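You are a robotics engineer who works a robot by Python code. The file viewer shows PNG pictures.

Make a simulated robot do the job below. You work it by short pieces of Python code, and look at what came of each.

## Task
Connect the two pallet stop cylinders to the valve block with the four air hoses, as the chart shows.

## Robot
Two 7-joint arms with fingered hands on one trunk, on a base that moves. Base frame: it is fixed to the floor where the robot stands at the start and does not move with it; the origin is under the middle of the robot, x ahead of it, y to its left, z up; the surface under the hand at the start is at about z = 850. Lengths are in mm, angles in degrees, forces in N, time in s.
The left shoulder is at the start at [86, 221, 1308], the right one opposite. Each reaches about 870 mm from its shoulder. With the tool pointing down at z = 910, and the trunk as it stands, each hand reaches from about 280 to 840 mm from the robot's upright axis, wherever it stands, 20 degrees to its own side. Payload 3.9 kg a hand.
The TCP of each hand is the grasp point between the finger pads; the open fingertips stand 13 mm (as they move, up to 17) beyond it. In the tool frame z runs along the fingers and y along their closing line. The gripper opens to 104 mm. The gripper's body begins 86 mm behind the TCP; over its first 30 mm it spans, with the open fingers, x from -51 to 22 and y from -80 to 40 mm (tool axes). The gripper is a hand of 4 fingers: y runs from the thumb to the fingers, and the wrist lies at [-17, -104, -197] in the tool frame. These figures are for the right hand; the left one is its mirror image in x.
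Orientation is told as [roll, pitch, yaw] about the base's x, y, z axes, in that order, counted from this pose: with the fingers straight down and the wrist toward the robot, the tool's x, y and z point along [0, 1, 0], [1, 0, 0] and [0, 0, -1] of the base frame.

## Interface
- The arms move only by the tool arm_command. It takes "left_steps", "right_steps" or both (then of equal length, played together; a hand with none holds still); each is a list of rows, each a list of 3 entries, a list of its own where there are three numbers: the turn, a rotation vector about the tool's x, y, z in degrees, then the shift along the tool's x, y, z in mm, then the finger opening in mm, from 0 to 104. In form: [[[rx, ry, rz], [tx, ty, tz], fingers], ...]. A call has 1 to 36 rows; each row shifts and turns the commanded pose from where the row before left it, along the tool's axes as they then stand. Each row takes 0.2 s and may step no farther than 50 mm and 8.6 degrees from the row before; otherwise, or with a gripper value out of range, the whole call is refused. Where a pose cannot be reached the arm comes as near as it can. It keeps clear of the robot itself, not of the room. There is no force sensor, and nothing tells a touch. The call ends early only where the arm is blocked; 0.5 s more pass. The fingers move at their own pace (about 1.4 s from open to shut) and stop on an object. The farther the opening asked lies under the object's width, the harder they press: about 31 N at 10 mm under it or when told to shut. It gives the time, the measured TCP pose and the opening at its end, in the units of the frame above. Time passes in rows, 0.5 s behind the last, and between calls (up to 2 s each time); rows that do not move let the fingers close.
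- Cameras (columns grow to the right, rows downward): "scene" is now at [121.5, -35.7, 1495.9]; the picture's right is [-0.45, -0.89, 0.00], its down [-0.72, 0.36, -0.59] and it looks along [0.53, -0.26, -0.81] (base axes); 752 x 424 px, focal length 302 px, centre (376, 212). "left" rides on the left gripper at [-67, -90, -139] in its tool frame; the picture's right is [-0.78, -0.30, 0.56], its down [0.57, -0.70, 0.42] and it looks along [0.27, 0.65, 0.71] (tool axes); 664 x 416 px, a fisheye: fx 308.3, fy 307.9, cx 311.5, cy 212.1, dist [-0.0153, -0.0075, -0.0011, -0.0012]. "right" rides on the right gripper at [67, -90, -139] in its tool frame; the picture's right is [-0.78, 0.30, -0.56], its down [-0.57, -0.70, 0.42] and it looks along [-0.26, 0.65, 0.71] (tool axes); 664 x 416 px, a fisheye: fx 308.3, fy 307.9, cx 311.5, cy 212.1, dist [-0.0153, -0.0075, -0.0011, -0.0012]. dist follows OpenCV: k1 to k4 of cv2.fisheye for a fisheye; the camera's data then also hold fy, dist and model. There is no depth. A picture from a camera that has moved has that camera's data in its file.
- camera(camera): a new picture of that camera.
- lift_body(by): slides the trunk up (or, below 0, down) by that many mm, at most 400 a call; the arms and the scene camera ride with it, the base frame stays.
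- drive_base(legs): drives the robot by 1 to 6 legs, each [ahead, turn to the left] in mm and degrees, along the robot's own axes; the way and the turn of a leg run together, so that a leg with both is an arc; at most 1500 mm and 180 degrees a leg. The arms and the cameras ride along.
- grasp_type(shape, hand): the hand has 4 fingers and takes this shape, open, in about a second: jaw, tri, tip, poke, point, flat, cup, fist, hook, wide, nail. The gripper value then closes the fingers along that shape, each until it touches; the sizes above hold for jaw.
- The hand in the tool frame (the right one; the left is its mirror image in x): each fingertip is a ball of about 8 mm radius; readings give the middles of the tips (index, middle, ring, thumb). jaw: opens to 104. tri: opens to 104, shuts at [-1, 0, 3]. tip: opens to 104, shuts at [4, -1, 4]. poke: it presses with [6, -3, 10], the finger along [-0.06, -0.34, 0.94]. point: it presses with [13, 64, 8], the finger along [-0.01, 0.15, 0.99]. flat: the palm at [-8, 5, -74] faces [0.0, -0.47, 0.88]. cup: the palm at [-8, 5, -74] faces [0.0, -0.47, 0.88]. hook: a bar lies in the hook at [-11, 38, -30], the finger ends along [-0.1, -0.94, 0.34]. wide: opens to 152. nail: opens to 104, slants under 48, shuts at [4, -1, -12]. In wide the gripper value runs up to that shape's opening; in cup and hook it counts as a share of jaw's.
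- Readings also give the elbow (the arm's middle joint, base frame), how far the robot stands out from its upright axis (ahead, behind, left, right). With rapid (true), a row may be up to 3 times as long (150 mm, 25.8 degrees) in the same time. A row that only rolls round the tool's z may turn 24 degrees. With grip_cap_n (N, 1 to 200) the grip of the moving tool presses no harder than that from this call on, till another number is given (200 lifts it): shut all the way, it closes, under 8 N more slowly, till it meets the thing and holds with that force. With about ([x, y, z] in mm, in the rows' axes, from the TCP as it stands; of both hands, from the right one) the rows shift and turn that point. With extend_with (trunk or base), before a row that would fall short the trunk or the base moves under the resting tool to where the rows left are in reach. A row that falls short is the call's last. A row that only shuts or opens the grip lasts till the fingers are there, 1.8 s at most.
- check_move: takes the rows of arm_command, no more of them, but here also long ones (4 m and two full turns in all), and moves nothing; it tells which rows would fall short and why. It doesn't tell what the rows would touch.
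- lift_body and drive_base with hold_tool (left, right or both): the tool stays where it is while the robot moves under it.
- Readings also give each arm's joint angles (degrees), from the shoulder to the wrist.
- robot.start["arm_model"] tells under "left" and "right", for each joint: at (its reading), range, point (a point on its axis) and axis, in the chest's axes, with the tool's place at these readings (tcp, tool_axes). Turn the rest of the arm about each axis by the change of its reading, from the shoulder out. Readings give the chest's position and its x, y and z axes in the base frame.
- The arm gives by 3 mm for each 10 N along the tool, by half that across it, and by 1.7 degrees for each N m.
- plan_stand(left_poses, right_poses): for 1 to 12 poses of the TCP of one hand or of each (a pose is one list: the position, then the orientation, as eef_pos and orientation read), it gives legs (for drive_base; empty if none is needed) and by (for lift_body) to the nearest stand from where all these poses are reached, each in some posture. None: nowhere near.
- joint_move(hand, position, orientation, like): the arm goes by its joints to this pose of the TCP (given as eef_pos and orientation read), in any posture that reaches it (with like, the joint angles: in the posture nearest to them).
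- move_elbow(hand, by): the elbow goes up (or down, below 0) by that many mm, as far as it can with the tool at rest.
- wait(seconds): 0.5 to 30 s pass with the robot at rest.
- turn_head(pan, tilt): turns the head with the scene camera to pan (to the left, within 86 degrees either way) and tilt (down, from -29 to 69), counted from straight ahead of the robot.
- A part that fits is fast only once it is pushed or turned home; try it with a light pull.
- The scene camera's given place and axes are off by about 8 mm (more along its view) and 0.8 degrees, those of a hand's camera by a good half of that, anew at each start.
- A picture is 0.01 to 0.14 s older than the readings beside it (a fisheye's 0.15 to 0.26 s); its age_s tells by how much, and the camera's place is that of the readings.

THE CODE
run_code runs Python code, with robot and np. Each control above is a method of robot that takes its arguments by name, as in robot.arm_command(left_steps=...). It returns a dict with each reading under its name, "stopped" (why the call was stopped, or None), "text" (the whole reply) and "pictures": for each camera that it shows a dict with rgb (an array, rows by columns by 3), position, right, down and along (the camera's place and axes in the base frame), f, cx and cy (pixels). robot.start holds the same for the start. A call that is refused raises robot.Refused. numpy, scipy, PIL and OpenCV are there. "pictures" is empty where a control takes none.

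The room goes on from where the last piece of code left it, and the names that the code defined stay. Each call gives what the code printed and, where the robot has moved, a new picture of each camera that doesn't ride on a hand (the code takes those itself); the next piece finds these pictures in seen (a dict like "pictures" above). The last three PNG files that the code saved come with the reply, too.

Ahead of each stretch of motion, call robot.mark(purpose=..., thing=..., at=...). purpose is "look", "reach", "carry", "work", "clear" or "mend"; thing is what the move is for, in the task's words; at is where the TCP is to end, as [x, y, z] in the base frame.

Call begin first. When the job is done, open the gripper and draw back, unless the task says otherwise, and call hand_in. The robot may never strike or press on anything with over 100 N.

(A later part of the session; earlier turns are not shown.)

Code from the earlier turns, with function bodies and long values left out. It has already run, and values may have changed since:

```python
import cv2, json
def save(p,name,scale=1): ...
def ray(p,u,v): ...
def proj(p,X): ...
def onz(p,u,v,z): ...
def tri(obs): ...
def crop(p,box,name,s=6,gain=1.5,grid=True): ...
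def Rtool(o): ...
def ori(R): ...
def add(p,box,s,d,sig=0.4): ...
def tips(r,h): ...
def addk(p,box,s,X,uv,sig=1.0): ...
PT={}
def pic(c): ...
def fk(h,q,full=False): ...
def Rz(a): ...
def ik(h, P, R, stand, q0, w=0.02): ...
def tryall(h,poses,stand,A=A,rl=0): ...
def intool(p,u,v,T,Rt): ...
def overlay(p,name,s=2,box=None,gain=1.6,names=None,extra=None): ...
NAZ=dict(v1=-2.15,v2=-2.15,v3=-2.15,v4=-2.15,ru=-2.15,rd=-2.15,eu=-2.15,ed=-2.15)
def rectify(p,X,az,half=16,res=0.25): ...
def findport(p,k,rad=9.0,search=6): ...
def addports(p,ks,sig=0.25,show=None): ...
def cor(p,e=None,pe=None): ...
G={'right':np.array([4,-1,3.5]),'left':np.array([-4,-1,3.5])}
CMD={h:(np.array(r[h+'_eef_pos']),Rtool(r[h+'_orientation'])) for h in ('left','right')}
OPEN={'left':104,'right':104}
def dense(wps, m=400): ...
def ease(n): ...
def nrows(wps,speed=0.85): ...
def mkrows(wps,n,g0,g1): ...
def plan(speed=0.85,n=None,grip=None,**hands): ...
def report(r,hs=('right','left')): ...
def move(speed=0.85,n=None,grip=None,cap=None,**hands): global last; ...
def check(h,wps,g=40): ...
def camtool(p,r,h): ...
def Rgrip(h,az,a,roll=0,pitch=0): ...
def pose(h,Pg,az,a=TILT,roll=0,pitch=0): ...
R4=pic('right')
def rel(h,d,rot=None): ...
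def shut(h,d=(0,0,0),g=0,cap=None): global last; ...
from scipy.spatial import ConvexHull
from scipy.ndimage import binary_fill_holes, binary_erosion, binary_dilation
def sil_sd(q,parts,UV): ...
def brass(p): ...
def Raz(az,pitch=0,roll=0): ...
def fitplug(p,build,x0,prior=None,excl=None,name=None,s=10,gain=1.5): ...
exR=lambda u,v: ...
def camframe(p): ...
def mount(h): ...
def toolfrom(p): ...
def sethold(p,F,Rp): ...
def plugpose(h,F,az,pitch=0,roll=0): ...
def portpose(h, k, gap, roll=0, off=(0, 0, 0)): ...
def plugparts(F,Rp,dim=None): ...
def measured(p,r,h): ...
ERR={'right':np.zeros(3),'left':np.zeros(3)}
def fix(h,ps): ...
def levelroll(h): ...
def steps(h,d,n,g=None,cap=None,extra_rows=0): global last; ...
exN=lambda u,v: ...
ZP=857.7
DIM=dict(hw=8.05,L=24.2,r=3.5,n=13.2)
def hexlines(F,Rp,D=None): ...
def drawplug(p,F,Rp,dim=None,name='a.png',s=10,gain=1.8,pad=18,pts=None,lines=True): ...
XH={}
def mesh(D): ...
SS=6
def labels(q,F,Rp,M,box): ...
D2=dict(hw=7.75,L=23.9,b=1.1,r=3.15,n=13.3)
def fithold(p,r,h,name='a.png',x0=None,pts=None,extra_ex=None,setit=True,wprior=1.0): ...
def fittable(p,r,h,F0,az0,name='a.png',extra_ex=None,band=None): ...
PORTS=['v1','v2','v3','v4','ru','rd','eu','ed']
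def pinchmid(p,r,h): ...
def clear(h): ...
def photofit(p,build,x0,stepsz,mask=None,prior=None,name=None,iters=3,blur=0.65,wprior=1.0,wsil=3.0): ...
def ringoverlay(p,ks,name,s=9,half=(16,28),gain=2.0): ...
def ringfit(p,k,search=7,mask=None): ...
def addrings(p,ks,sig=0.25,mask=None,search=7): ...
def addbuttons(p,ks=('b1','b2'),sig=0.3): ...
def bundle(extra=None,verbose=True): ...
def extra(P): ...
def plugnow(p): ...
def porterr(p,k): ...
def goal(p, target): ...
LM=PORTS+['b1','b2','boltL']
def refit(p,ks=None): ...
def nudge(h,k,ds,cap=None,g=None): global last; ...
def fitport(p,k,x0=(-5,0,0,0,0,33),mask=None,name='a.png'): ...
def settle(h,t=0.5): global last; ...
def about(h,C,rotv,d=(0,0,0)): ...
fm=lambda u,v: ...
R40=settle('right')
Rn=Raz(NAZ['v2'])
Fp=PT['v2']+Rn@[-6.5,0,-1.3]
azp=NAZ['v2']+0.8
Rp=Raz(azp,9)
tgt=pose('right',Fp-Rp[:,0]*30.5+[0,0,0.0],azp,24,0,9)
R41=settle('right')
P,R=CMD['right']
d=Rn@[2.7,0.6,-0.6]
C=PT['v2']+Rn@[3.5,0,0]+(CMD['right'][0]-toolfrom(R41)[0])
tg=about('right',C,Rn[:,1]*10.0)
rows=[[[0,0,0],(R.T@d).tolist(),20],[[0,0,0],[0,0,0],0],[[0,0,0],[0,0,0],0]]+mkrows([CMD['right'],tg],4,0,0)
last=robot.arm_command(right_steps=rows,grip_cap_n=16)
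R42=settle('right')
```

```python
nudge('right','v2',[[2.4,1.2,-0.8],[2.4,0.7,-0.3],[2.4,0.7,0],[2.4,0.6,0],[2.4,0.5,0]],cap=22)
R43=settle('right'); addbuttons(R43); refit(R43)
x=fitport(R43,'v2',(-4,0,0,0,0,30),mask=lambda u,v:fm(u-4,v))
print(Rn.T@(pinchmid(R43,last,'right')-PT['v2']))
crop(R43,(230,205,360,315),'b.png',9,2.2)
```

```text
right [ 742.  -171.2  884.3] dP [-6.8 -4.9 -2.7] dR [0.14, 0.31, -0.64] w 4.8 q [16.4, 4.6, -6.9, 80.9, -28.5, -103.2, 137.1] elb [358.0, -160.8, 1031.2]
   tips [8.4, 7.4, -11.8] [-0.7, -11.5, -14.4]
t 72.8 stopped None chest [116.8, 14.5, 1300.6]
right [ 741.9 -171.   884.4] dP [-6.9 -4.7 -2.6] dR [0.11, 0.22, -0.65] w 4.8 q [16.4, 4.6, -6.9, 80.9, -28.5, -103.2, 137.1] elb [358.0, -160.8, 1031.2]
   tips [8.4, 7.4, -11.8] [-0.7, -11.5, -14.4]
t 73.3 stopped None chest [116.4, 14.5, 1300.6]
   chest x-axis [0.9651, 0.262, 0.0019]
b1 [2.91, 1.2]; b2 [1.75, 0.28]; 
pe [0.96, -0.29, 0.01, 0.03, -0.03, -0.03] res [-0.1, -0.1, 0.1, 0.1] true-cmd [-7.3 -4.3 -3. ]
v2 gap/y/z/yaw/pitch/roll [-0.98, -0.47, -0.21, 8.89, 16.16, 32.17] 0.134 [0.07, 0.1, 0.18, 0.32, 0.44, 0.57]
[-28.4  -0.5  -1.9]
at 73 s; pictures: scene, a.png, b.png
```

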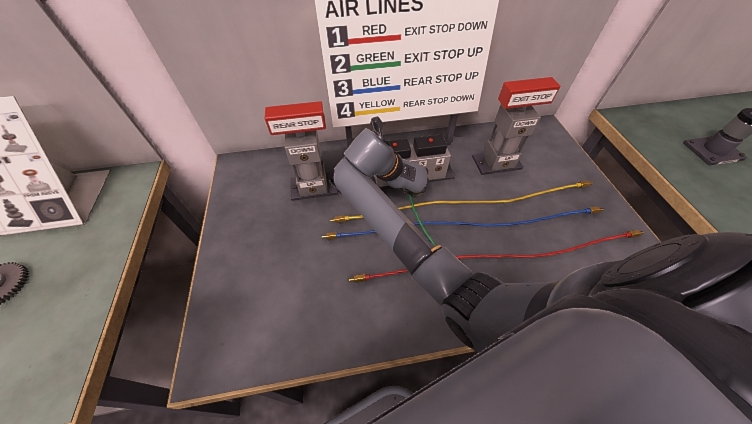

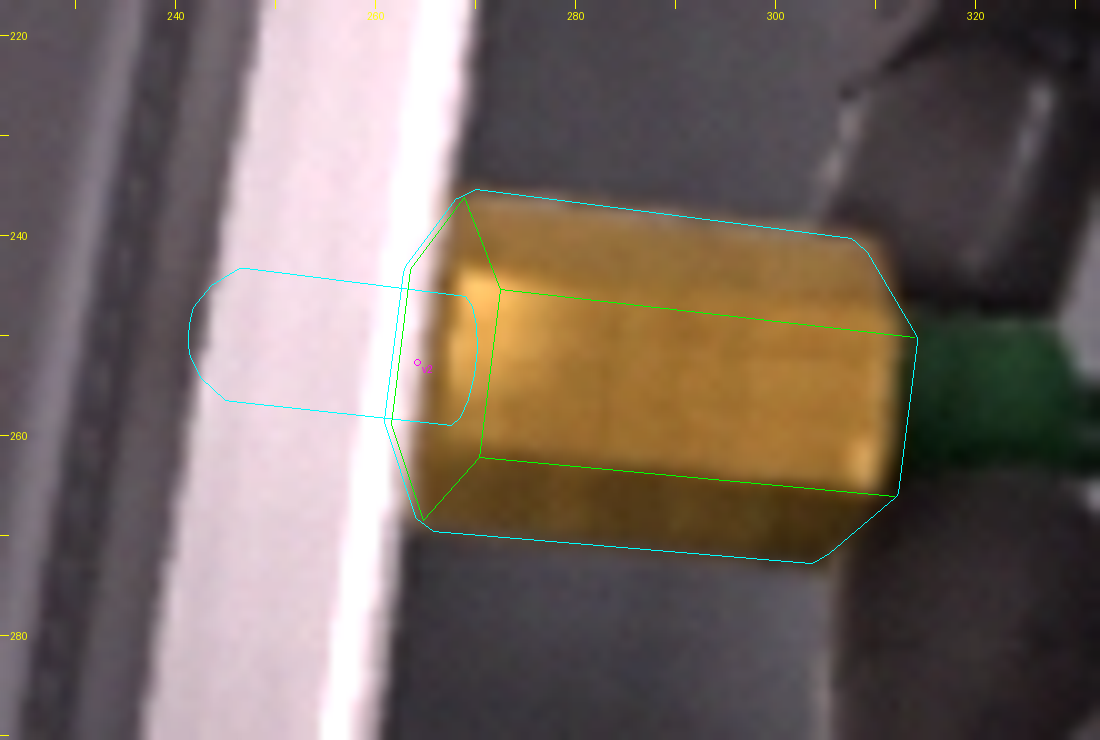

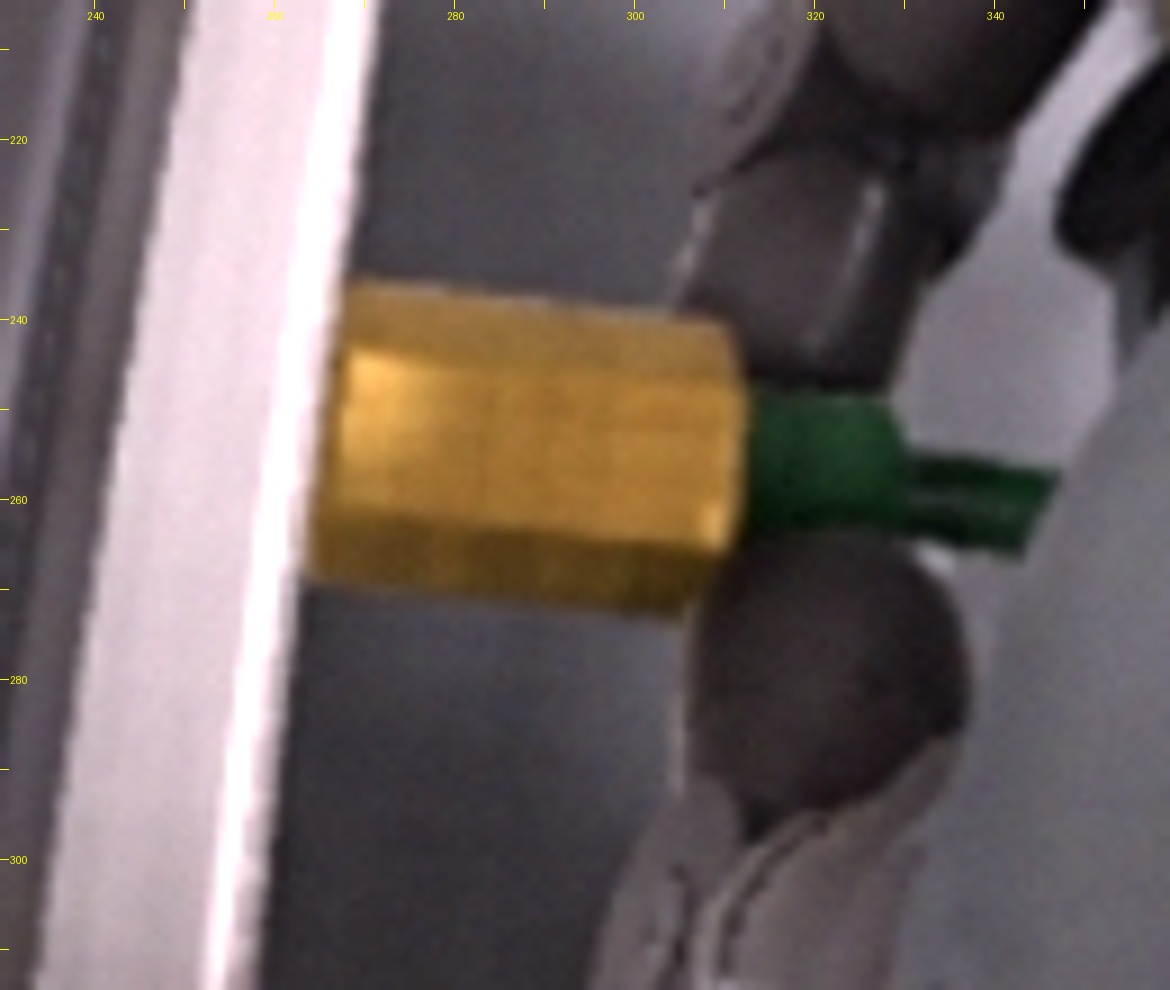

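```python
def quickgap(p,k,x0=(-0.5,0,0,0,0,30),mask=None,name='a.png',pitchsd=1.5):
    Rn=Raz(NAZ[k]); q=cor(p); uc=proj(q,PT[k]); ax=proj(q,PT[k]-Rn[:,0]*5)-uc; ax/=np.linalg.norm(ax)
    top={'v':44,'r':32,'e':32}[k[0]]
    e0=proj(q,PT[k]+[0,0,top]); ed=proj(q,PT[k]+[0,0,top]+Rn[:,1]*10)-e0; nn=np.array([ed[1],-ed[0]]); nn/=np.linalg.norm(nn); nn*=np.sign(nn@ax)
    m=lambda u,v:(((u-uc[0])*ax[0]+(v-uc[1])*ax[1])<3.5)|(((u-e0[0])*nn[0]+(v-e0[1])*nn[1])<3.5)|(mask(u,v) if mask else False)
    b=lambda x:(PT[k]+Rn@x[:3],Rn@Raz(*x[3:6]),D2)
    def prior(x):
        F,Rp,_=b(x); c=Rn.T@(F-Rp[:,0]*x[0]-PT[k]); return [c[1]/.5,c[2]/.3,x[4]/pitchsd]
    x,e,sd=photofit(p,b,x0,[.2,.2,.3,.7,1,1.5],mask=m,prior=prior,wprior=4,iters=2)
    print(k,'gap/y/z/yaw/pitch/roll',np.round(x,2).tolist(),round(e,3))
    if name: drawplug(p,*b(x)[:2],name=name,pts={k:PT[k]},gain=2.2)
    return x
x=quickgap(R43,'v2',mask=lambda u,v:fm(u-4,v),name=None)
nudge('right','v2',[[1.5,0.6,0.5],[1.5,0.6,0.5]])
R44=settle('right'); addbuttons(R44); refit(R44)
x=quickgap(R44,'v2',mask=lambda u,v:fm(u-5,v))
```

```text
v2 gap/y/z/yaw/pitch/roll [-0.27, -0.22, -0.01, 2.79, 0.49, 31.97] 0.169
right [ 741.3 -169.5  884.3] dP [-10.6  -4.3  -3.7] dR [0.26, 0.38, -0.63] w 4.8 q [16.8, 4.6, -6.8, 80.4, -28.4, -103.3, 137.2] elb [358.9, -165.0, 1031.9]
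   tips [8.4, 7.4, -11.8] [-0.4, -9.4, -14.5]
t 73.8 stopped None chest [115.4, 14.0, 1300.0]
right [ 741.3 -169.4  884.4] dP [-10.6  -4.2  -3.6] dR [0.36, 0.35, -0.73] w 4.8 q [16.8, 4.6, -6.8, 80.4, -28.5, -103.3, 137.3] elb [358.9, -165.0, 1031.9]
   tips [8.6, 8.9, -11.7] [-0.4, -9.4, -14.5]
t 74.3 stopped None chest [115.2, 13.9, 1300.0]
   chest x-axis [0.9651, 0.2617, 0.0027]
b1 [5.1, 1.42]; b2 [3.02, 0.46]; 
pe [1.6, -0.23, 0.11, 0.04, -0.04, -0.04] res [-0.1, -0.1, 0.1, 0.1] true-cmd [-10.1  -4.6  -3.6]
v2 gap/y/z/yaw/pitch/roll [-0.31, -0.12, -0.02, 2.45, 0.38, 32.44] 0.147
at 74 s; pictures: scene, a.png
```

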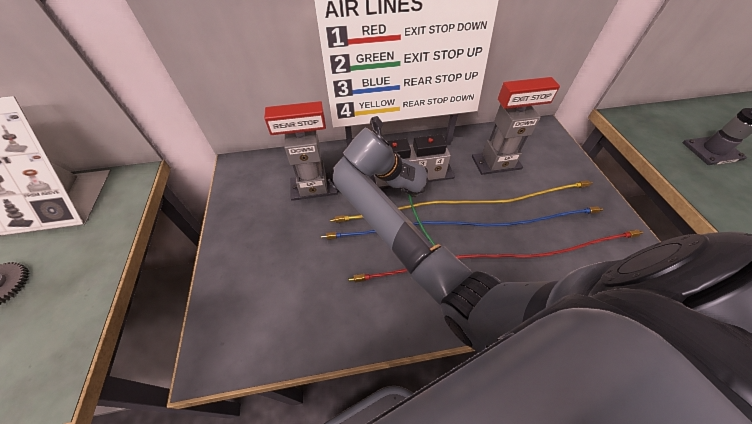

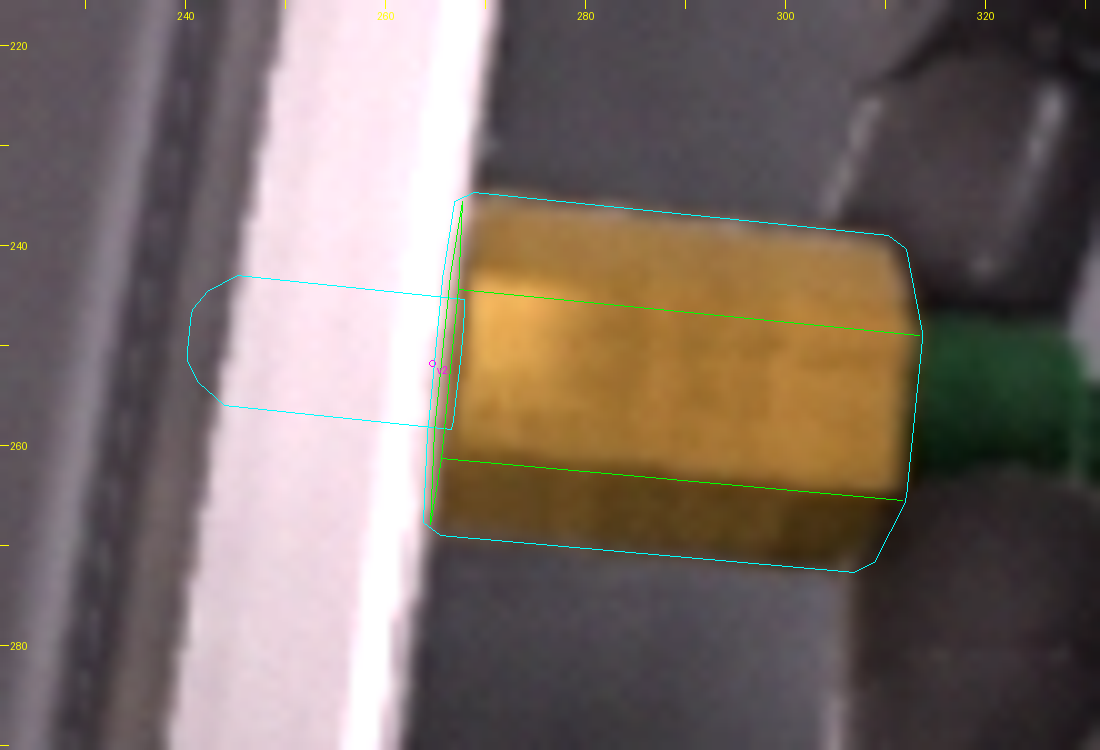

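```python
robot.mark(purpose='work',thing='green hose plug in port 2, light pull',at=(CMD['right'][0]+[-13,-4,0]).tolist())
nudge('right','v2',[[-4,-2,0.5],[-4,-1.8,0.5],[-3,-0.4,0],[-2.5,0,0]],cap=16)
R45=settle('right'); addbuttons(R45); refit(R45)
x=quickgap(R45,'v2',x0=(-1,0,0,0,0,30),mask=lambda u,v:fm(u,v))
print(Rn.T@(pinchmid(R45,last,'right')-PT['v2']))
```

```text
right [ 740.9 -170.6  886.7] dP [ 2.7 -1.7 -2.3] dR [0.2, 0.19, 0.15] w 2.8 q [15.1, 5.6, -7.9, 83.1, -27.7, -103.7, 136.9] elb [355.7, -172.2, 1030.1]
   tips [8.0, 8.5, -11.4] [-0.6, -10.8, -14.1]
t 75.6 stopped None chest [121.4, 16.1, 1301.1]
right [ 740.8 -170.7  886.9] dP [ 2.6 -1.8 -2.1] dR [0.2, 0.19, 0.15] w 2.6 q [15.2, 5.5, -8.0, 83.0, -27.7, -103.7, 136.9] elb [355.7, -172.2, 1030.1]
   tips [8.0, 8.5, -11.4] [-0.9, -10.6, -13.9]
t 76.1 stopped None chest [120.9, 16.0, 1301.1]
   chest x-axis [0.965, 0.2621, -0.0012]
b1 [0.69, 1.85]; b2 [1.36, -0.78]; 
pe [0.77, -1.26, -1.02, 0.06, -0.01, 0.04] res [0.0, -0.1, -0.1, 0.2] true-cmd [ 1.5 -2.  -3.1]
v2 gap/y/z/yaw/pitch/roll [-0.4, -0.29, 0.01, 2.89, 0.17, 32.77] 0.146
[-30.6  -1.7  -0.6]
at 76 s; pictures: scene, a.png
```

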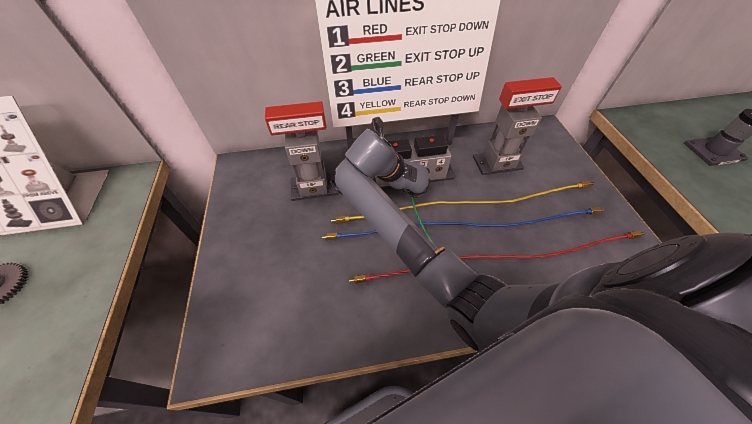

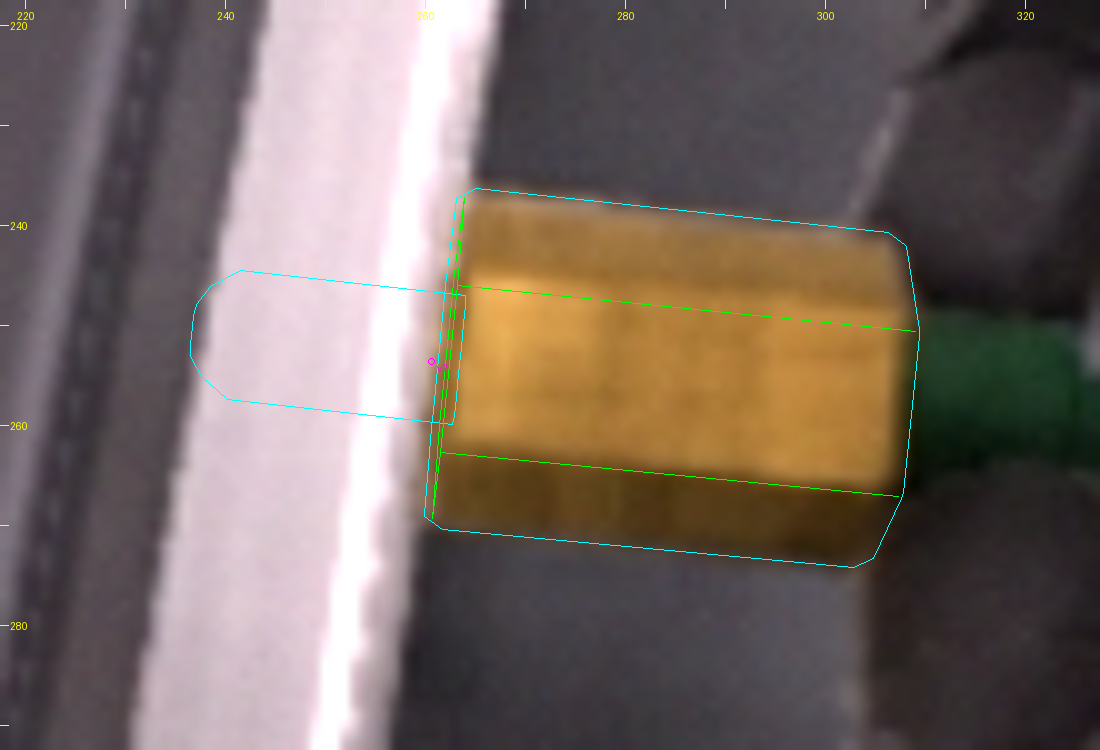

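```python
PSI=19.0; TILT=21; RLs={'right':-3.5,'left':3.5}; BACK=29.0
G['right']=np.array([4,-1.8,-12.6]); G['left']=np.array([-4,-1.8,-12.6])
def plugguess(c,t):
    d=np.array(t)-np.array(c); d[2]=0; d/=np.linalg.norm(d); m=(np.array(t)+np.array(c))/2; F=m+d*7.5; F[2]=ZP
    return F,np.degrees(np.arctan2(d[1],d[0]))
def pickpose(h,F,az,z): 
    Pg=F-Raz(az)[:,0]*BACK; Pg=np.array([Pg[0],Pg[1],z]); return pose(h,Pg,az,TILT,RLs[h])
def release(h,k,d):
    global last
    P,R=CMD[h]; d=Raz(NAZ[k])@np.array(d,float)
    return [[[0,0,0],(R.T@d).tolist(),0],[[0,0,0],[0,0,0],25]],(P+d,R)
def run(h,rows,cap=None):
    global last
    for i in range(0,len(rows),36):
        kw={h+'_steps':rows[i:i+36]}
        if cap: kw['grip_cap_n']=cap
        last=robot.arm_command(**kw)
        if last['stopped']: print('STOPPED',last['text']); break
    OPEN[h]=rows[-1][2]; return last
Fr,azr=plugguess(PT['cRL'],PT['tRL']); print(Fr,azr)
rows,p1=release('right','v2',[4,0.5,0])
ERR['right']=np.array([-2.3,-1,-0.3])
wp=[p1,(p1[0]+[-8,0,28],p1[1]),pose('right',[640,-105,935],30,TILT,-2),pose('right',[550,-35,915],72,TILT,-3),fix('right',pickpose('right',Fr,azr,882))]
rows2=mkrows(wp,nrows(wp,0.8),0,25)
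c=robot.check_move(right_steps=rows+rows2); print(len(rows2),c['text'])
if 'short' not in c['text']:
    robot.mark(purpose='clear',thing='green hose plug in port 2',at=p1[0].tolist()); run('right',rows)
    robot.mark(purpose='reach',thing='red hose, left plug',at=wp[-1][0].tolist()); run('right',rows2); CMD['right']=wp[-1]
    Rp1=settle('right'); addrings(Rp1,['ru']); refit(Rp1)
    Fr,azr=fittable(Rp1,last,'right',Fr,azr)
    overlay(Rp1,'b.png',2,names=PORTS)
```

```text
[522.6   6.1 857.7] 88.37565409506087
17 every row is in reach
right fingertips at the last pose, as now bent (base frame): [[533.0, -22.0, 882.0], [514.0, -52.0, 919.0], [505.0, -70.0, 919.0], [512.0, -25.0, 882.0]]
right [522.5 -23.2 869.7] dP [-2.8 -1.7  0.7] dR [-0.16, 0.2, -0.14] w 26.4 q [-21.5, 35.4, -43.3, 127.2, -24.0, -65.9, 97.1] elb [195.0, -347.2, 1065.4]
   tips [9.1, 19.6, -12.1] [-0.5, -21.8, -13.2]
t 81.9 stopped None chest [119.8, 15.8, 1301.7]
   chest x-axis [0.965, 0.2621, 0.0]
ru [-0.53, 0.18] 0.98 True; 
pe [0.1, -0.3, 0.11, -0.01, -0.02, -0.04] res [0.0, -0.0] true-cmd [-2.6 -1.7 -0.9]
table fit [521.74, 6.81, 87.54] 0.233 [521.69, 6.92, 87.96] 0.217
at 82 s; pictures: scene, a.png, b.png
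```

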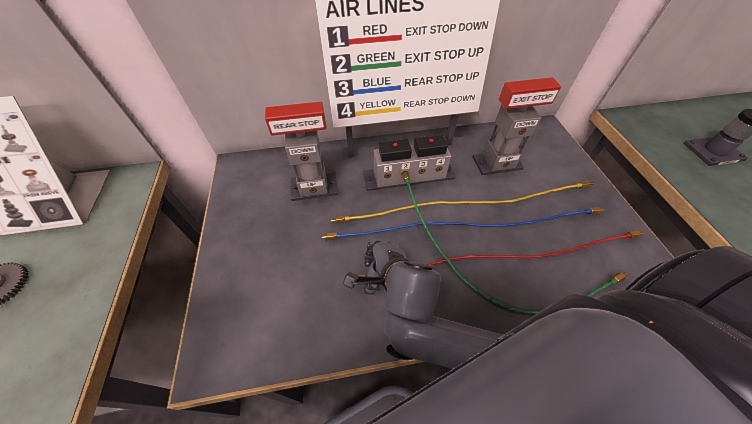

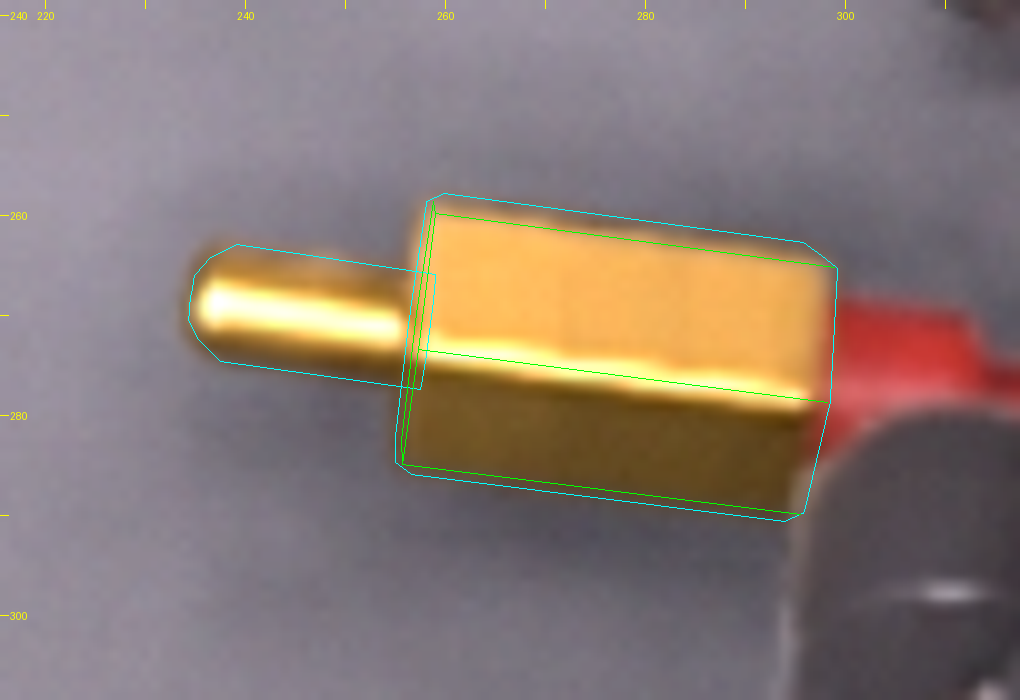

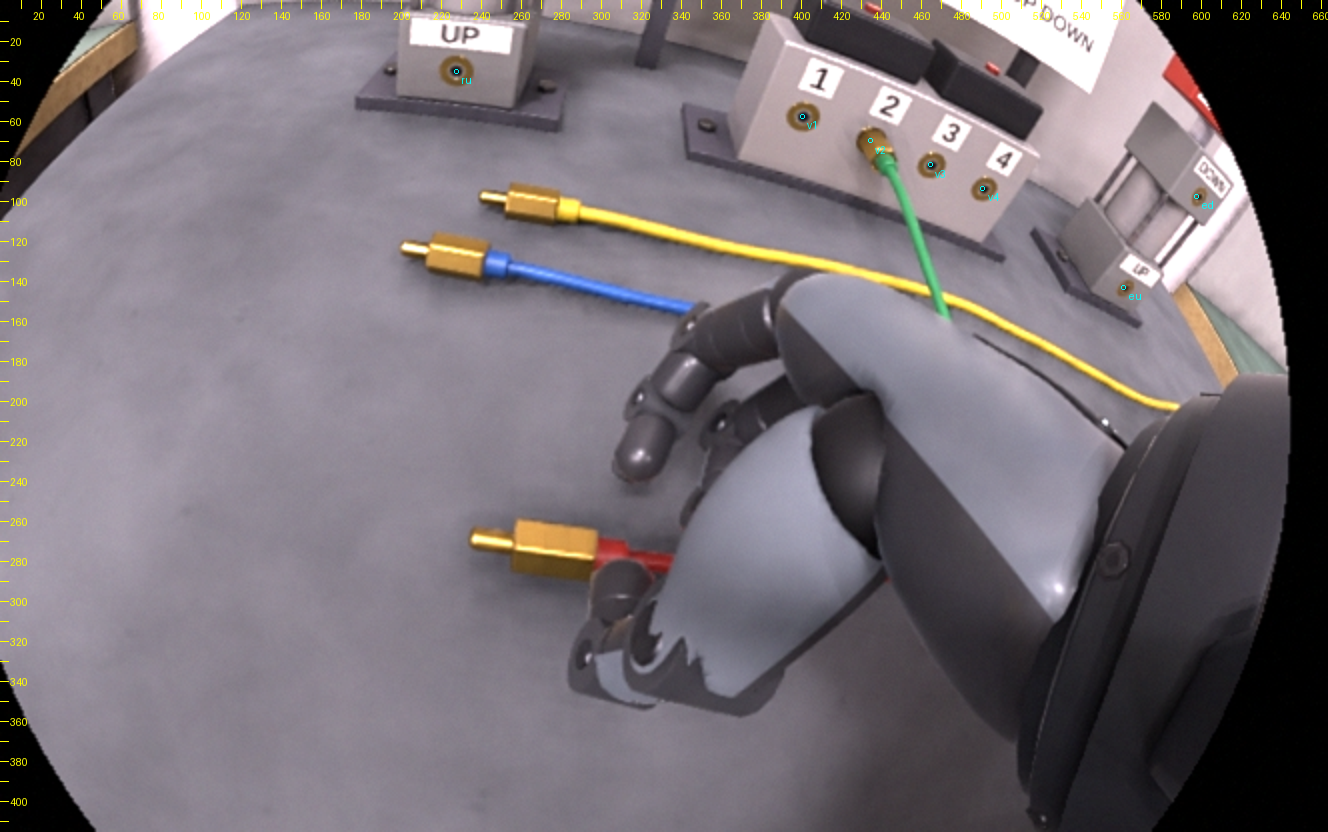

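```python
def brass(p):
    a=p['rgb'].astype(float); lum=a.mean(-1)
    return np.clip((np.minimum(a[...,0]-a[...,2],2.2*(a[...,1]-a[...,2])+3)-4)/(0.45*lum+6),0,1)
def collarmask(q,F,Rp,yellow=False):
    th=np.linspace(0,2*np.pi,12,endpoint=False)
    P=np.array([[x,6.3*np.cos(t),6.3*np.sin(t)] for x in (-22.5,-60) for t in th])@Rp.T+F
    eq=ConvexHull(proj(q,P)).equations
    return lambda u,v:(np.stack([u,v],-1)@eq[:,:2].T+eq[:,2]).max(-1)<0.5
addrings(Rp1,['v1','v3','v4','eu','ed']); refit(Rp1)
Fr,azr=fittable(Rp1,last,'right',Fr,azr,name=None)
def grab(h,p,F,az,thing,cap=16):
    tg=goal(p,pickpose(h,F,az,855.8)); up=(tg[0]+[0,0,12],tg[1])
    robot.mark(purpose='reach',thing=thing,at=tg[0].tolist())
    R=tg[1]; z=lambda dz,g:[[0,0,0],(R.T@[0,0,dz]).tolist(),g]
    rows=mkrows([CMD[h],up,tg],5,0,22)+[z(0,22),z(0,0),z(1.5,0),z(0,0)]
    run(h,rows,cap); CMD[h]=(tg[0]+[0,0,1.5],R); report(last,[h])
    robot.mark(purpose='carry',thing=thing,at=(CMD[h][0]+[0,0,14]).tolist())
    run(h,[z(2.5,0),z(3,0),z(4,0),z(4.5,0)]); CMD[h]=(CMD[h][0]+[0,0,14],R); report(last,[h])
grab('right',Rp1,Fr,azr,'red hose, left plug')
Rp2=pic('right'); crop(Rp2,(220,200,360,315),'a.png',8,1.8)
```

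```text
v1 [0.65, 0.23] 0.94 True; v3 [0.71, 0.34] 0.98 True; v4 [0.83, 0.4] 0.97 True; eu [1.0, 0.54] 0.91 True; ed [1.18, 0.36] 0.9 True; 
pe [1.24, -0.99, -0.25, 0.06, -0.01, 0.09] res [0.1, 0.3, -0.2, -0.2, 0.4, -0.2, 0.2, -0.2, -0.2, -0.0, -0.6, 0.3] true-cmd [-1.4 -2.  -1.4]
table fit [522.69, 6.71, 87.67] 0.139 [522.67, 6.74, 87.99] 0.187
right [522.  -22.1 846.5] dP [-2.2 -2.3  1.1] dR [-0.16, 0.43, 0.4] w 6.2 q [-21.3, 34.8, -44.2, 123.2, -25.6, -63.0, 99.2] elb [197.7, -345.1, 1064.2]
   tips [8.7, 7.8, -12.3] [-0.6, -13.8, -13.8]
t 84.6 stopped None chest [119.9, 15.8, 1301.3]
right [521.8 -21.8 860. ] dP [-2.4 -2.   0.6] dR [-0.16, 0.43, 0.4] w 4.3 q [-21.3, 34.9, -43.9, 125.6, -24.8, -65.1, 97.8] elb [197.7, -345.1, 1064.2]
   tips [8.7, 7.8, -12.3] [-1.1, -12.3, -12.9]
t 86.3 stopped None chest [119.9, 15.8, 1301.3]
at 86 s; pictures: scene, a.png
```

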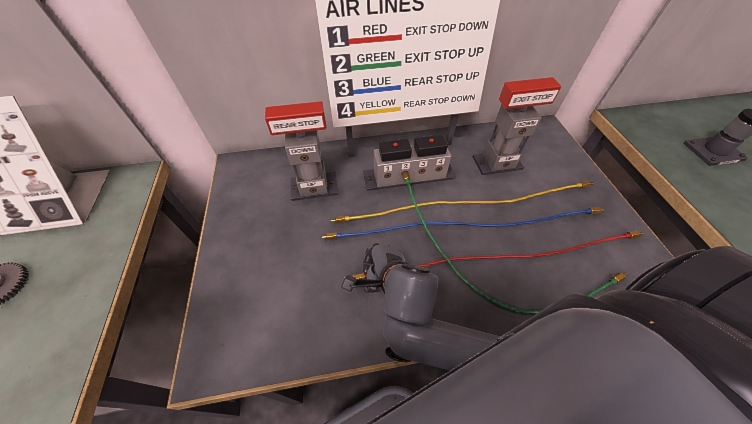

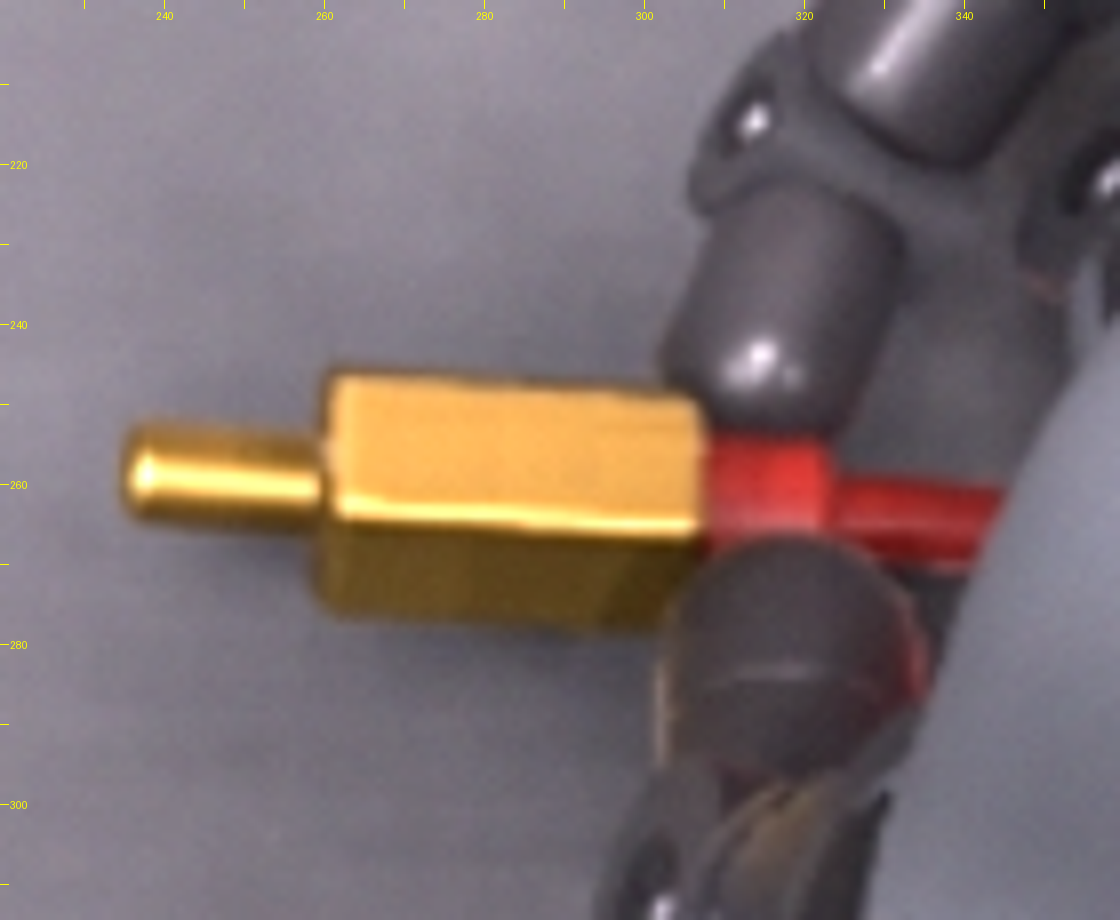

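```python
def fithold(p,r,h,name='a.png',x0=None,pts=None,extra_ex=None,setit=True,wprior=0.7):
    T,Rt=toolfrom(p); q=cor(p); sg=1 if h=='right' else -1
    m_=np.array([sg,1,1]); ti,tth=T+Rt@(m_*[8.4,7.7,-11.8]),T+Rt@(m_*[-0.6,-12.3,-13.6]); mid=(ti+tth)/2
    Rn=Rt@Rgrip(h,0,TILT).T; s=(ti-tth)/np.linalg.norm(ti-tth)
    ui,ut=proj(q,ti),proj(q,tth)+[0,2]
    def build(x): return mid+Rn@x[:3],Rn@Raz(x[3],x[4],x[5]),D2
    def mk(x):
        cm=collarmask(q,*build(x)[:2])
        def ex(u,v):
            m=(np.hypot(u-ut[0],v-ut[1])<18)|cm(u,v)
            return m|extra_ex(u,v) if extra_ex is not None else m
        return ex
    def prior(x):
        F,Rp,_=build(x); c=F+Rp[:,0]*((mid-F)@Rp[:,0])
        return [((c-mid)@s-0.3)/0.5,((c-mid)@Rn[:,2]+0.5)/1.5]
    if x0 is None:
        x0=np.array([29,2*sg,0,4*sg,0,0.]); 
        xs,e=fitplug(p,lambda x:(mid+Rn@x[:3],Rn@Raz(x[3],np.degrees(x[2]/29),0),None),x0[:4],prior=lambda x:[0.35*a for a in prior(np.r_[x,np.degrees(x[2]/29),0])],excl=mk(x0))
        x0=np.r_[xs,np.degrees(xs[2]/29),0]
    x,e,sd=photofit(p,build,x0,[.2,.2,.3,.7,1,1.5],mask=mk(np.array(x0,float)),prior=prior,iters=3,wprior=wprior*2)
    print('hold',np.round(x,2).tolist(),round(e,3),'prior',np.round(prior(x),2).tolist())
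    F,Rp,_=build(x)
    if name: drawplug(p,F,Rp,name=name,pts=dict(i=ti,t=tth,**(pts or {})))
    if setit: sethold(p,F,Rn@Raz(x[3],x[4],0)); XH[h]=x
    return x,F,Rp
x,F,Rp=fithold(Rp2,last,'right'); clear('right')
ROLL=-10
wp=[rel('right',[4,-2,25]),plugpose('right',[600,-15,930],55,0,-5),plugpose('right',[675,-100,918],14,0,ROLL),portpose('right','v1',62,ROLL,off=(1.8,1,2)),portpose('right','v1',40,ROLL,off=(1.8,1,1))]
check('right',wp+[portpose('right','v1',-8,ROLL)])
```

```text
hold [30.24, 2.27, -3.88, 3.55, -0.74, 0.67] 0.169 prior [-1.08, -1.99]
thumb IP [-15.7  35.9  27.1] MP [-20.9  39.9  52.9] cam [  6.4  61.5 154.1]
every row is in reach
right fingertips at the last pose, as now bent (base frame): [[746.0, -135.0, 904.0], [718.0, -111.0, 937.0], [701.0, -100.0, 936.0], [747.0, -112.0, 901.0]]
at 86 s; pictures: scene, a.png
```

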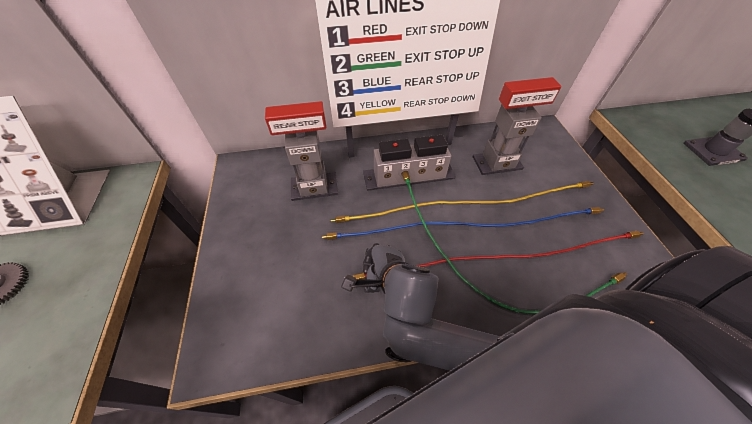

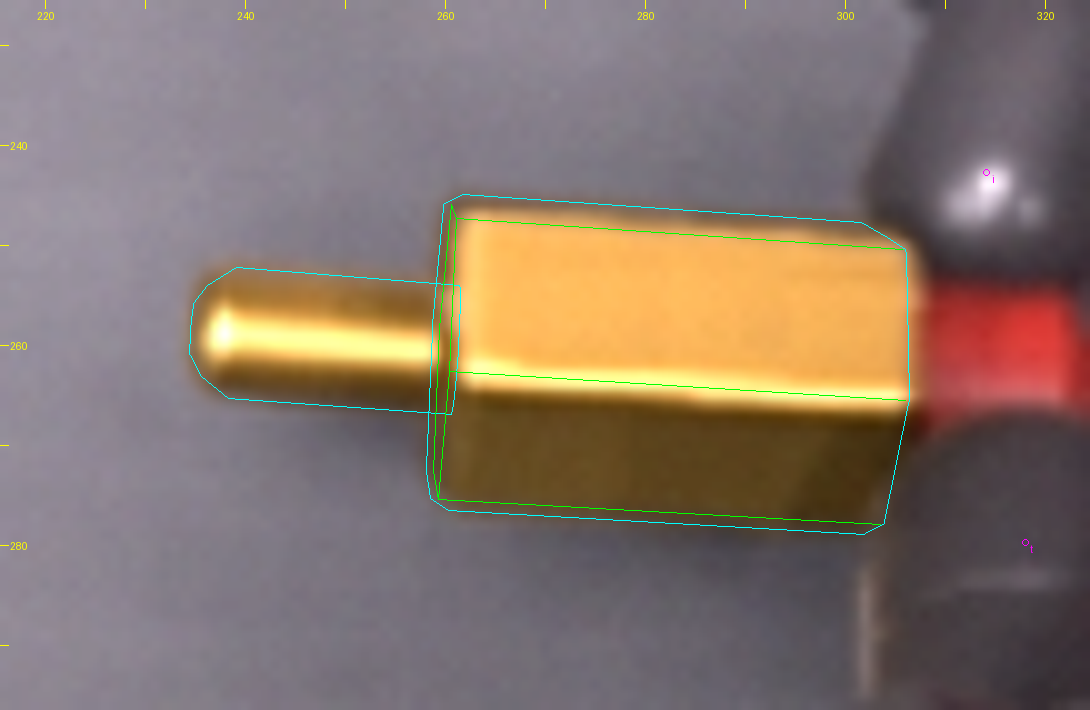

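```python
def labels(q,F,Rp,M,box):
    u0,v0,u1,v1=box; lab=np.zeros(((v1-v0)*SS,(u1-u0)*SS),np.uint8); cam=Rp.T@(q['position']-F)
    a0=np.arctan2(cam[2],cam[1]); ed=a0+np.radians([-90,-30,0,30,90]); col=[]
    for j in range(4):
        tt=np.linspace(ed[j],ed[j+1],3)
        for t0,t1 in zip(tt[:-1],tt[1:]):
            col.append((76+j,np.array([[x,5.25*np.cos(t),5.25*np.sin(t)] for x,t in ((-23.9,t0),(-32.4,t0),(-32.4,t1),(-23.9,t1))])))
    order=[0,1] if cam[0]>0 else [1,0]; vis=[] if cam[0]<-24 else list(col)
    for pi in order:
        for j,(f,nn,cc) in enumerate(M[pi]):
            if nn@(cam-cc)>0: vis.append((1+j+(0 if pi==0 else len(M[0])),f))
    if cam[0]<-24: vis+=col
    W=proj(q,np.vstack([f for _,f in vis])@Rp.T+F); W=np.round(((W-[u0,v0]+.5)*SS-.5)*16).astype(np.int32); i=0
    for l,f in vis:
        cv2.fillConvexPoly(lab,W[i:i+len(f)],int(l),lineType=8,shift=4); i+=len(f)
    return lab
YELLOW=[False]
def photofit(p,build,x0,stepsz,mask=None,prior=None,name=None,iters=3,blur=0.65,wprior=1.0,wsil=3.0):
    q=cor(p); x=np.array(x0,float); stepsz=np.array(stepsz,float); raw=p['rgb'].astype(float); img=np.sqrt(np.minimum(raw,190))*14
    br=brass(p); br=np.where((raw[...,0]>190)&(raw[...,1]>150)&(raw[...,0]-raw[...,2]>25),1,br)
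    for it in range(iters):
        F,Rp,D=build(x); M=mesh(D); uv=proj(q,np.vstack([f for pt in M for f,_,_ in pt])@Rp.T+F)
        u0,v0=np.floor(uv.min(0)-7).astype(int); u1,v1=np.ceil(uv.max(0)+7).astype(int); box=(u0,v0,u1,v1); H,W=v1-v0,u1-u0
        U,V=np.meshgrid(np.arange(u0,u1),np.arange(v0,v1))
        lab=labels(q,F,Rp,M,box)[SS//2::SS,SS//2::SS]; ins=(lab>0)&(lab<76); near=binary_dilation(ins,iterations=5 if it==0 else 3)
        m=near&(~mask(U,V) if mask else True); I=img[v0:v1,u0:u1][m]
        ms=m&~binary_erosion(ins,iterations=4 if it==0 else 3)
        if YELLOW[0]: ms&=~collarmask(q,F,Rp)(U,V)
        Bv=br[v0:v1,u0:u1][ms]; UVs=np.stack([U[ms],V[ms]],1).astype(float)
        un,vn=(U[m]-U.mean())/W,(V[m]-V.mean())/H
        cell=(np.arange(H*SS)[:,None]//SS*W+np.arange(W*SS)[None,:]//SS).ravel()
        cen=[(a,b_) for a in np.linspace(-.45,.45,5) for b_ in (-.3,.3)]
        BG=np.stack([np.exp(-((un-a)/.22)**2-((vn-b_)/.4)**2) for a,b_ in cen],1); BG/=BG.sum(1,keepdims=True)
        def design(x):
            F,Rp,D=build(x)
            lab=labels(q,F,Rp,M,box).ravel().astype(int)
            C=np.bincount(cell*80+lab,minlength=H*W*80).reshape(H,W,80).astype(np.float32)/SS**2
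            C=cv2.GaussianBlur(C,(0,0),blur)[m]
            return np.hstack([C[:,:1]*BG,C[:,1:],C[:,1:39]*un[:,None]*2])
        sub=img[v0:v1,u0:u1]
        nb=BG.shape[1]; cb=np.median(sub[m&(lab==0)],0); cf=np.median(sub[m&ins],0); cc=np.median(sub[(lab>=76)],0) if (lab>=76).any() else cf
        c0=np.vstack([np.tile(cb,(nb,1)),np.tile(cf,(75,1)),np.tile(cc,(4,1)),np.zeros((38,3))])
        lam=np.r_[np.ones(nb)*.3,np.ones(79)*.2,np.ones(38)*1.0]
        w=np.ones(len(I)); ws=np.ones(len(Bv))
        def solve(A):
            Aw=A*w[:,None]; return c0+np.linalg.solve(Aw.T@A+np.diag(lam),Aw.T@(I-A@c0))
        def sil(x):
            F,Rp,_=build(x); return 1/(1+np.exp(sil_sd(q,plugparts(F,Rp,DIM),UVs)/.55))-Bv
        def res(x):
            A=design(x); c=solve(A); r=((A@c-I)*np.sqrt(w)[:,None]).ravel()/22
            r=np.r_[r,((c-c0)*np.sqrt(lam)[:,None]).ravel()/22,sil(x)*np.sqrt(ws)*wsil]
            return np.r_[r,np.array(prior(x))*wprior] if prior else r
        for k in range(5):
            A=design(x); e=np.linalg.norm(A@solve(A)-I,axis=1); w=1/np.sqrt(1+(e/12)**2); ws=1/np.sqrt(1+(sil(x)/.25)**2)
            r0=res(x); J=np.stack([(res(x+d)-res(x-d))/2 for d in np.diag(stepsz)],1)
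            dx=-np.linalg.solve(J.T@J+1e-3*np.eye(len(x)),J.T@r0); best=(r0@r0,0)
            for a in (.5,1,2):
                r1=res(x+a*dx*stepsz)
                if r1@r1<best[0]: best=(r1@r1,a)
            x=x+best[1]*dx*stepsz
            if best[1]==0: break
    sd=np.sqrt(np.diag(np.linalg.inv(J.T@J+1e-6*np.eye(len(x)))))*stepsz
    return x,best[0]/len(I),sd
_cm=collarmask
def fithold(p,r,h,name='a.png',x0=None,pts=None,extra_ex=None,setit=True,wprior=1.0):
    T,Rt=toolfrom(p); q=cor(p); sg=1 if h=='right' else -1
    m_=np.array([sg,1,1]); ti,tth=T+Rt@(m_*[8.4,7.7,-11.8]),T+Rt@(m_*[-0.6,-12.3,-13.6]); mid=(ti+tth)/2
    Rn=Rt@Rgrip(h,0,TILT).T; s=(ti-tth)/np.linalg.norm(ti-tth)
    ut=proj(q,tth)+[0,2]
    def build(x): return mid+Rn@x[:3],Rn@Raz(x[3],x[4],x[5]),D2
    def ex(u,v):
        m=(np.hypot(u-ut[0],v-ut[1])<17.5)
        return m|extra_ex(u,v) if extra_ex is not None else m
    def prior(x):
        F,Rp,_=build(x); c=F+Rp[:,0]*((mid-F)@Rp[:,0])
        return [((c-mid)@s-0.3)/0.5,((c-mid)@Rn[:,2]+0.5)/1.5]
    if x0 is None:
        x0=np.array([29,2*sg,0,4*sg,0,0.]); cm=collarmask(q,*build(x0)[:2])
        xs,e=fitplug(p,lambda x:(mid+Rn@x[:3],Rn@Raz(x[3],np.degrees(x[2]/29),0),None),x0[:4],prior=lambda x:[0.35*a for a in prior(np.r_[x,np.degrees(x[2]/29),0])],excl=lambda u,v:ex(u,v)|(cm(u,v)&YELLOW[0]))
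        x0=np.r_[xs,np.degrees(xs[2]/29),0]
    x,e,sd=photofit(p,build,x0,[.2,.2,.3,.7,1,1.5],mask=ex,prior=prior,iters=3,wprior=wprior*2)
    print('hold',np.round(x,2).tolist(),round(e,3),'prior',np.round(prior(x),2).tolist())
    F,Rp,_=build(x)
    if name: drawplug(p,F,Rp,name=name,pts=dict(i=ti,t=tth,**(pts or {})))
    if setit: sethold(p,F,Rn@Raz(x[3],x[4],0)); XH[h]=x
    return x,F,Rp
x,F,Rp=fithold(Rp2,last,'right')
for p,exc,x0 in ((R4,lambda u,v:((v<249)&(u>293)),[429.7,136.3,88.2]),(Rp1,lambda u,v:np.hypot(u-311,v-295)<18,[522.7,6.7,88])):
    x,e,sd=photofit(p,lambda x:(x[:3],Raz(*x[3:6]),D2),[x0[0],x0[1],ZP,x0[2],0,0],[.2,.2,.3,.7,1,1.5],mask=exc,iters=2); print(np.round(x,2).tolist())
x=fithold(R42,last,'right',name=None,setit=False,extra_ex=lambda u,v:u<256,x0=[29,0,0,0,-3,30])
```

```text
hold [29.93, 3.39, -1.05, 5.15, 3.03, 0.88] 0.188 prior [-1.75, -1.43]
[429.37, 136.52, 857.63, 88.69, 0.94, -0.59]
[522.81, 6.72, 857.18, 88.83, 2.17, 0.84]
hold [29.21, -0.03, 0.12, 1.13, -0.08, 27.05] 0.127 prior [0.6, 0.44]
at 86 s; pictures: a.png
```

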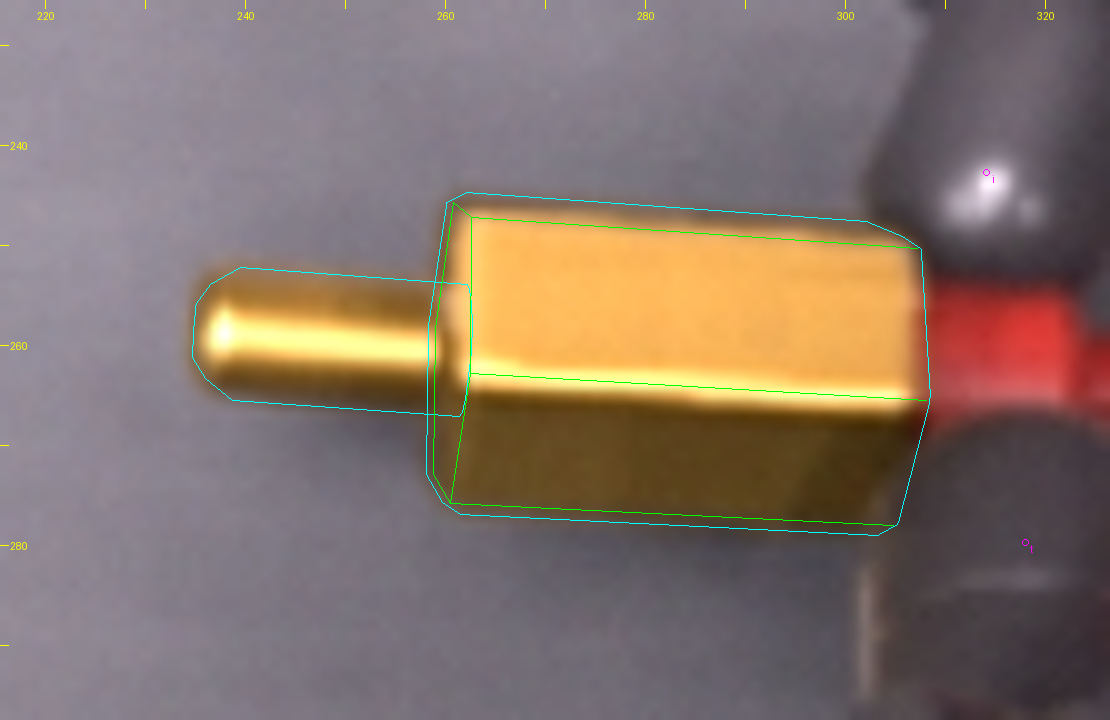

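```python
wp=[rel('right',[4,-2,25]),plugpose('right',[600,-15,930],55,0,-5),plugpose('right',[675,-100,918],14,0,ROLL),portpose('right','v1',62,ROLL,off=(1.8,1,2)),portpose('right','v1',36,ROLL,off=(1.8,1,1))]
robot.mark(purpose='carry',thing='red hose to valve port 1',at=wp[-1][0].tolist())
r=move(right=wp,speed=0.7)
Rp3=settle('right'); addbuttons(Rp3); addrings(Rp3,['v1','v3','v4']); refit(Rp3)
x,F,Rp=fithold(Rp3,last,'right',name='a.png',x0=XH['right'],pts={'v1':PT['v1']}); porterr(Rp3,'v1')
overlay(Rp3,'b.png',2,names=LM)
```

```text
right [ 705.7 -125.1  891.1] dP [-0.2 -0.7  0.9] dR [-0.15, -0.06, 0.26] w 3.4 q [20.3, -1.6, -11.4, 72.7, -37.3, -114.6, 144.3] elb [363.0, -125.2, 1041.7]
   tips [7.2, 7.9, -12.0] [-0.6, -12.3, -14.1]
t 91.6 stopped None chest [118.6, 17.0, 1300.7]
right [ 705.7 -125.1  891. ] dP [-0.2 -0.7  0.8] dR [-0.15, -0.06, 0.26] w 3.4 q [20.3, -1.6, -11.4, 72.7, -37.3, -114.6, 144.3] elb [363.0, -125.2, 1041.7]
   tips [7.2, 7.9, -12.0] [-0.6, -12.3, -14.1]
t 92.1 stopped None chest [118.7, 17.0, 1300.7]
   chest x-axis [0.965, 0.2621, -0.0002]
b1 [1.4, 1.46]; b2 [0.83, 0.33]; 
v1 [1.65, 0.66] 0.93 True; v3 [0.67, 1.11] 0.86 True; v4 [0.41, 1.08] 0.62 False; 
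pe [0.87, -0.17, 0.54, 0.02, -0.02, -0.08] res [0.3, -0.4, -0.3, 1.5, -0.6, 0.7, 0.7, -1.7] true-cmd [-0.4 -1.   0.5]
hold [29.89, 5.06, 0.78, 7.7, 5.01, 3.89] 0.268 prior [-2.46, -0.91]
front [-34.4   2.2   3. ] tip [-21.12, 2.95, 3.38] yaw 3.1 pitch 1.6
at 92 s; pictures: scene, a.png, b.png
```

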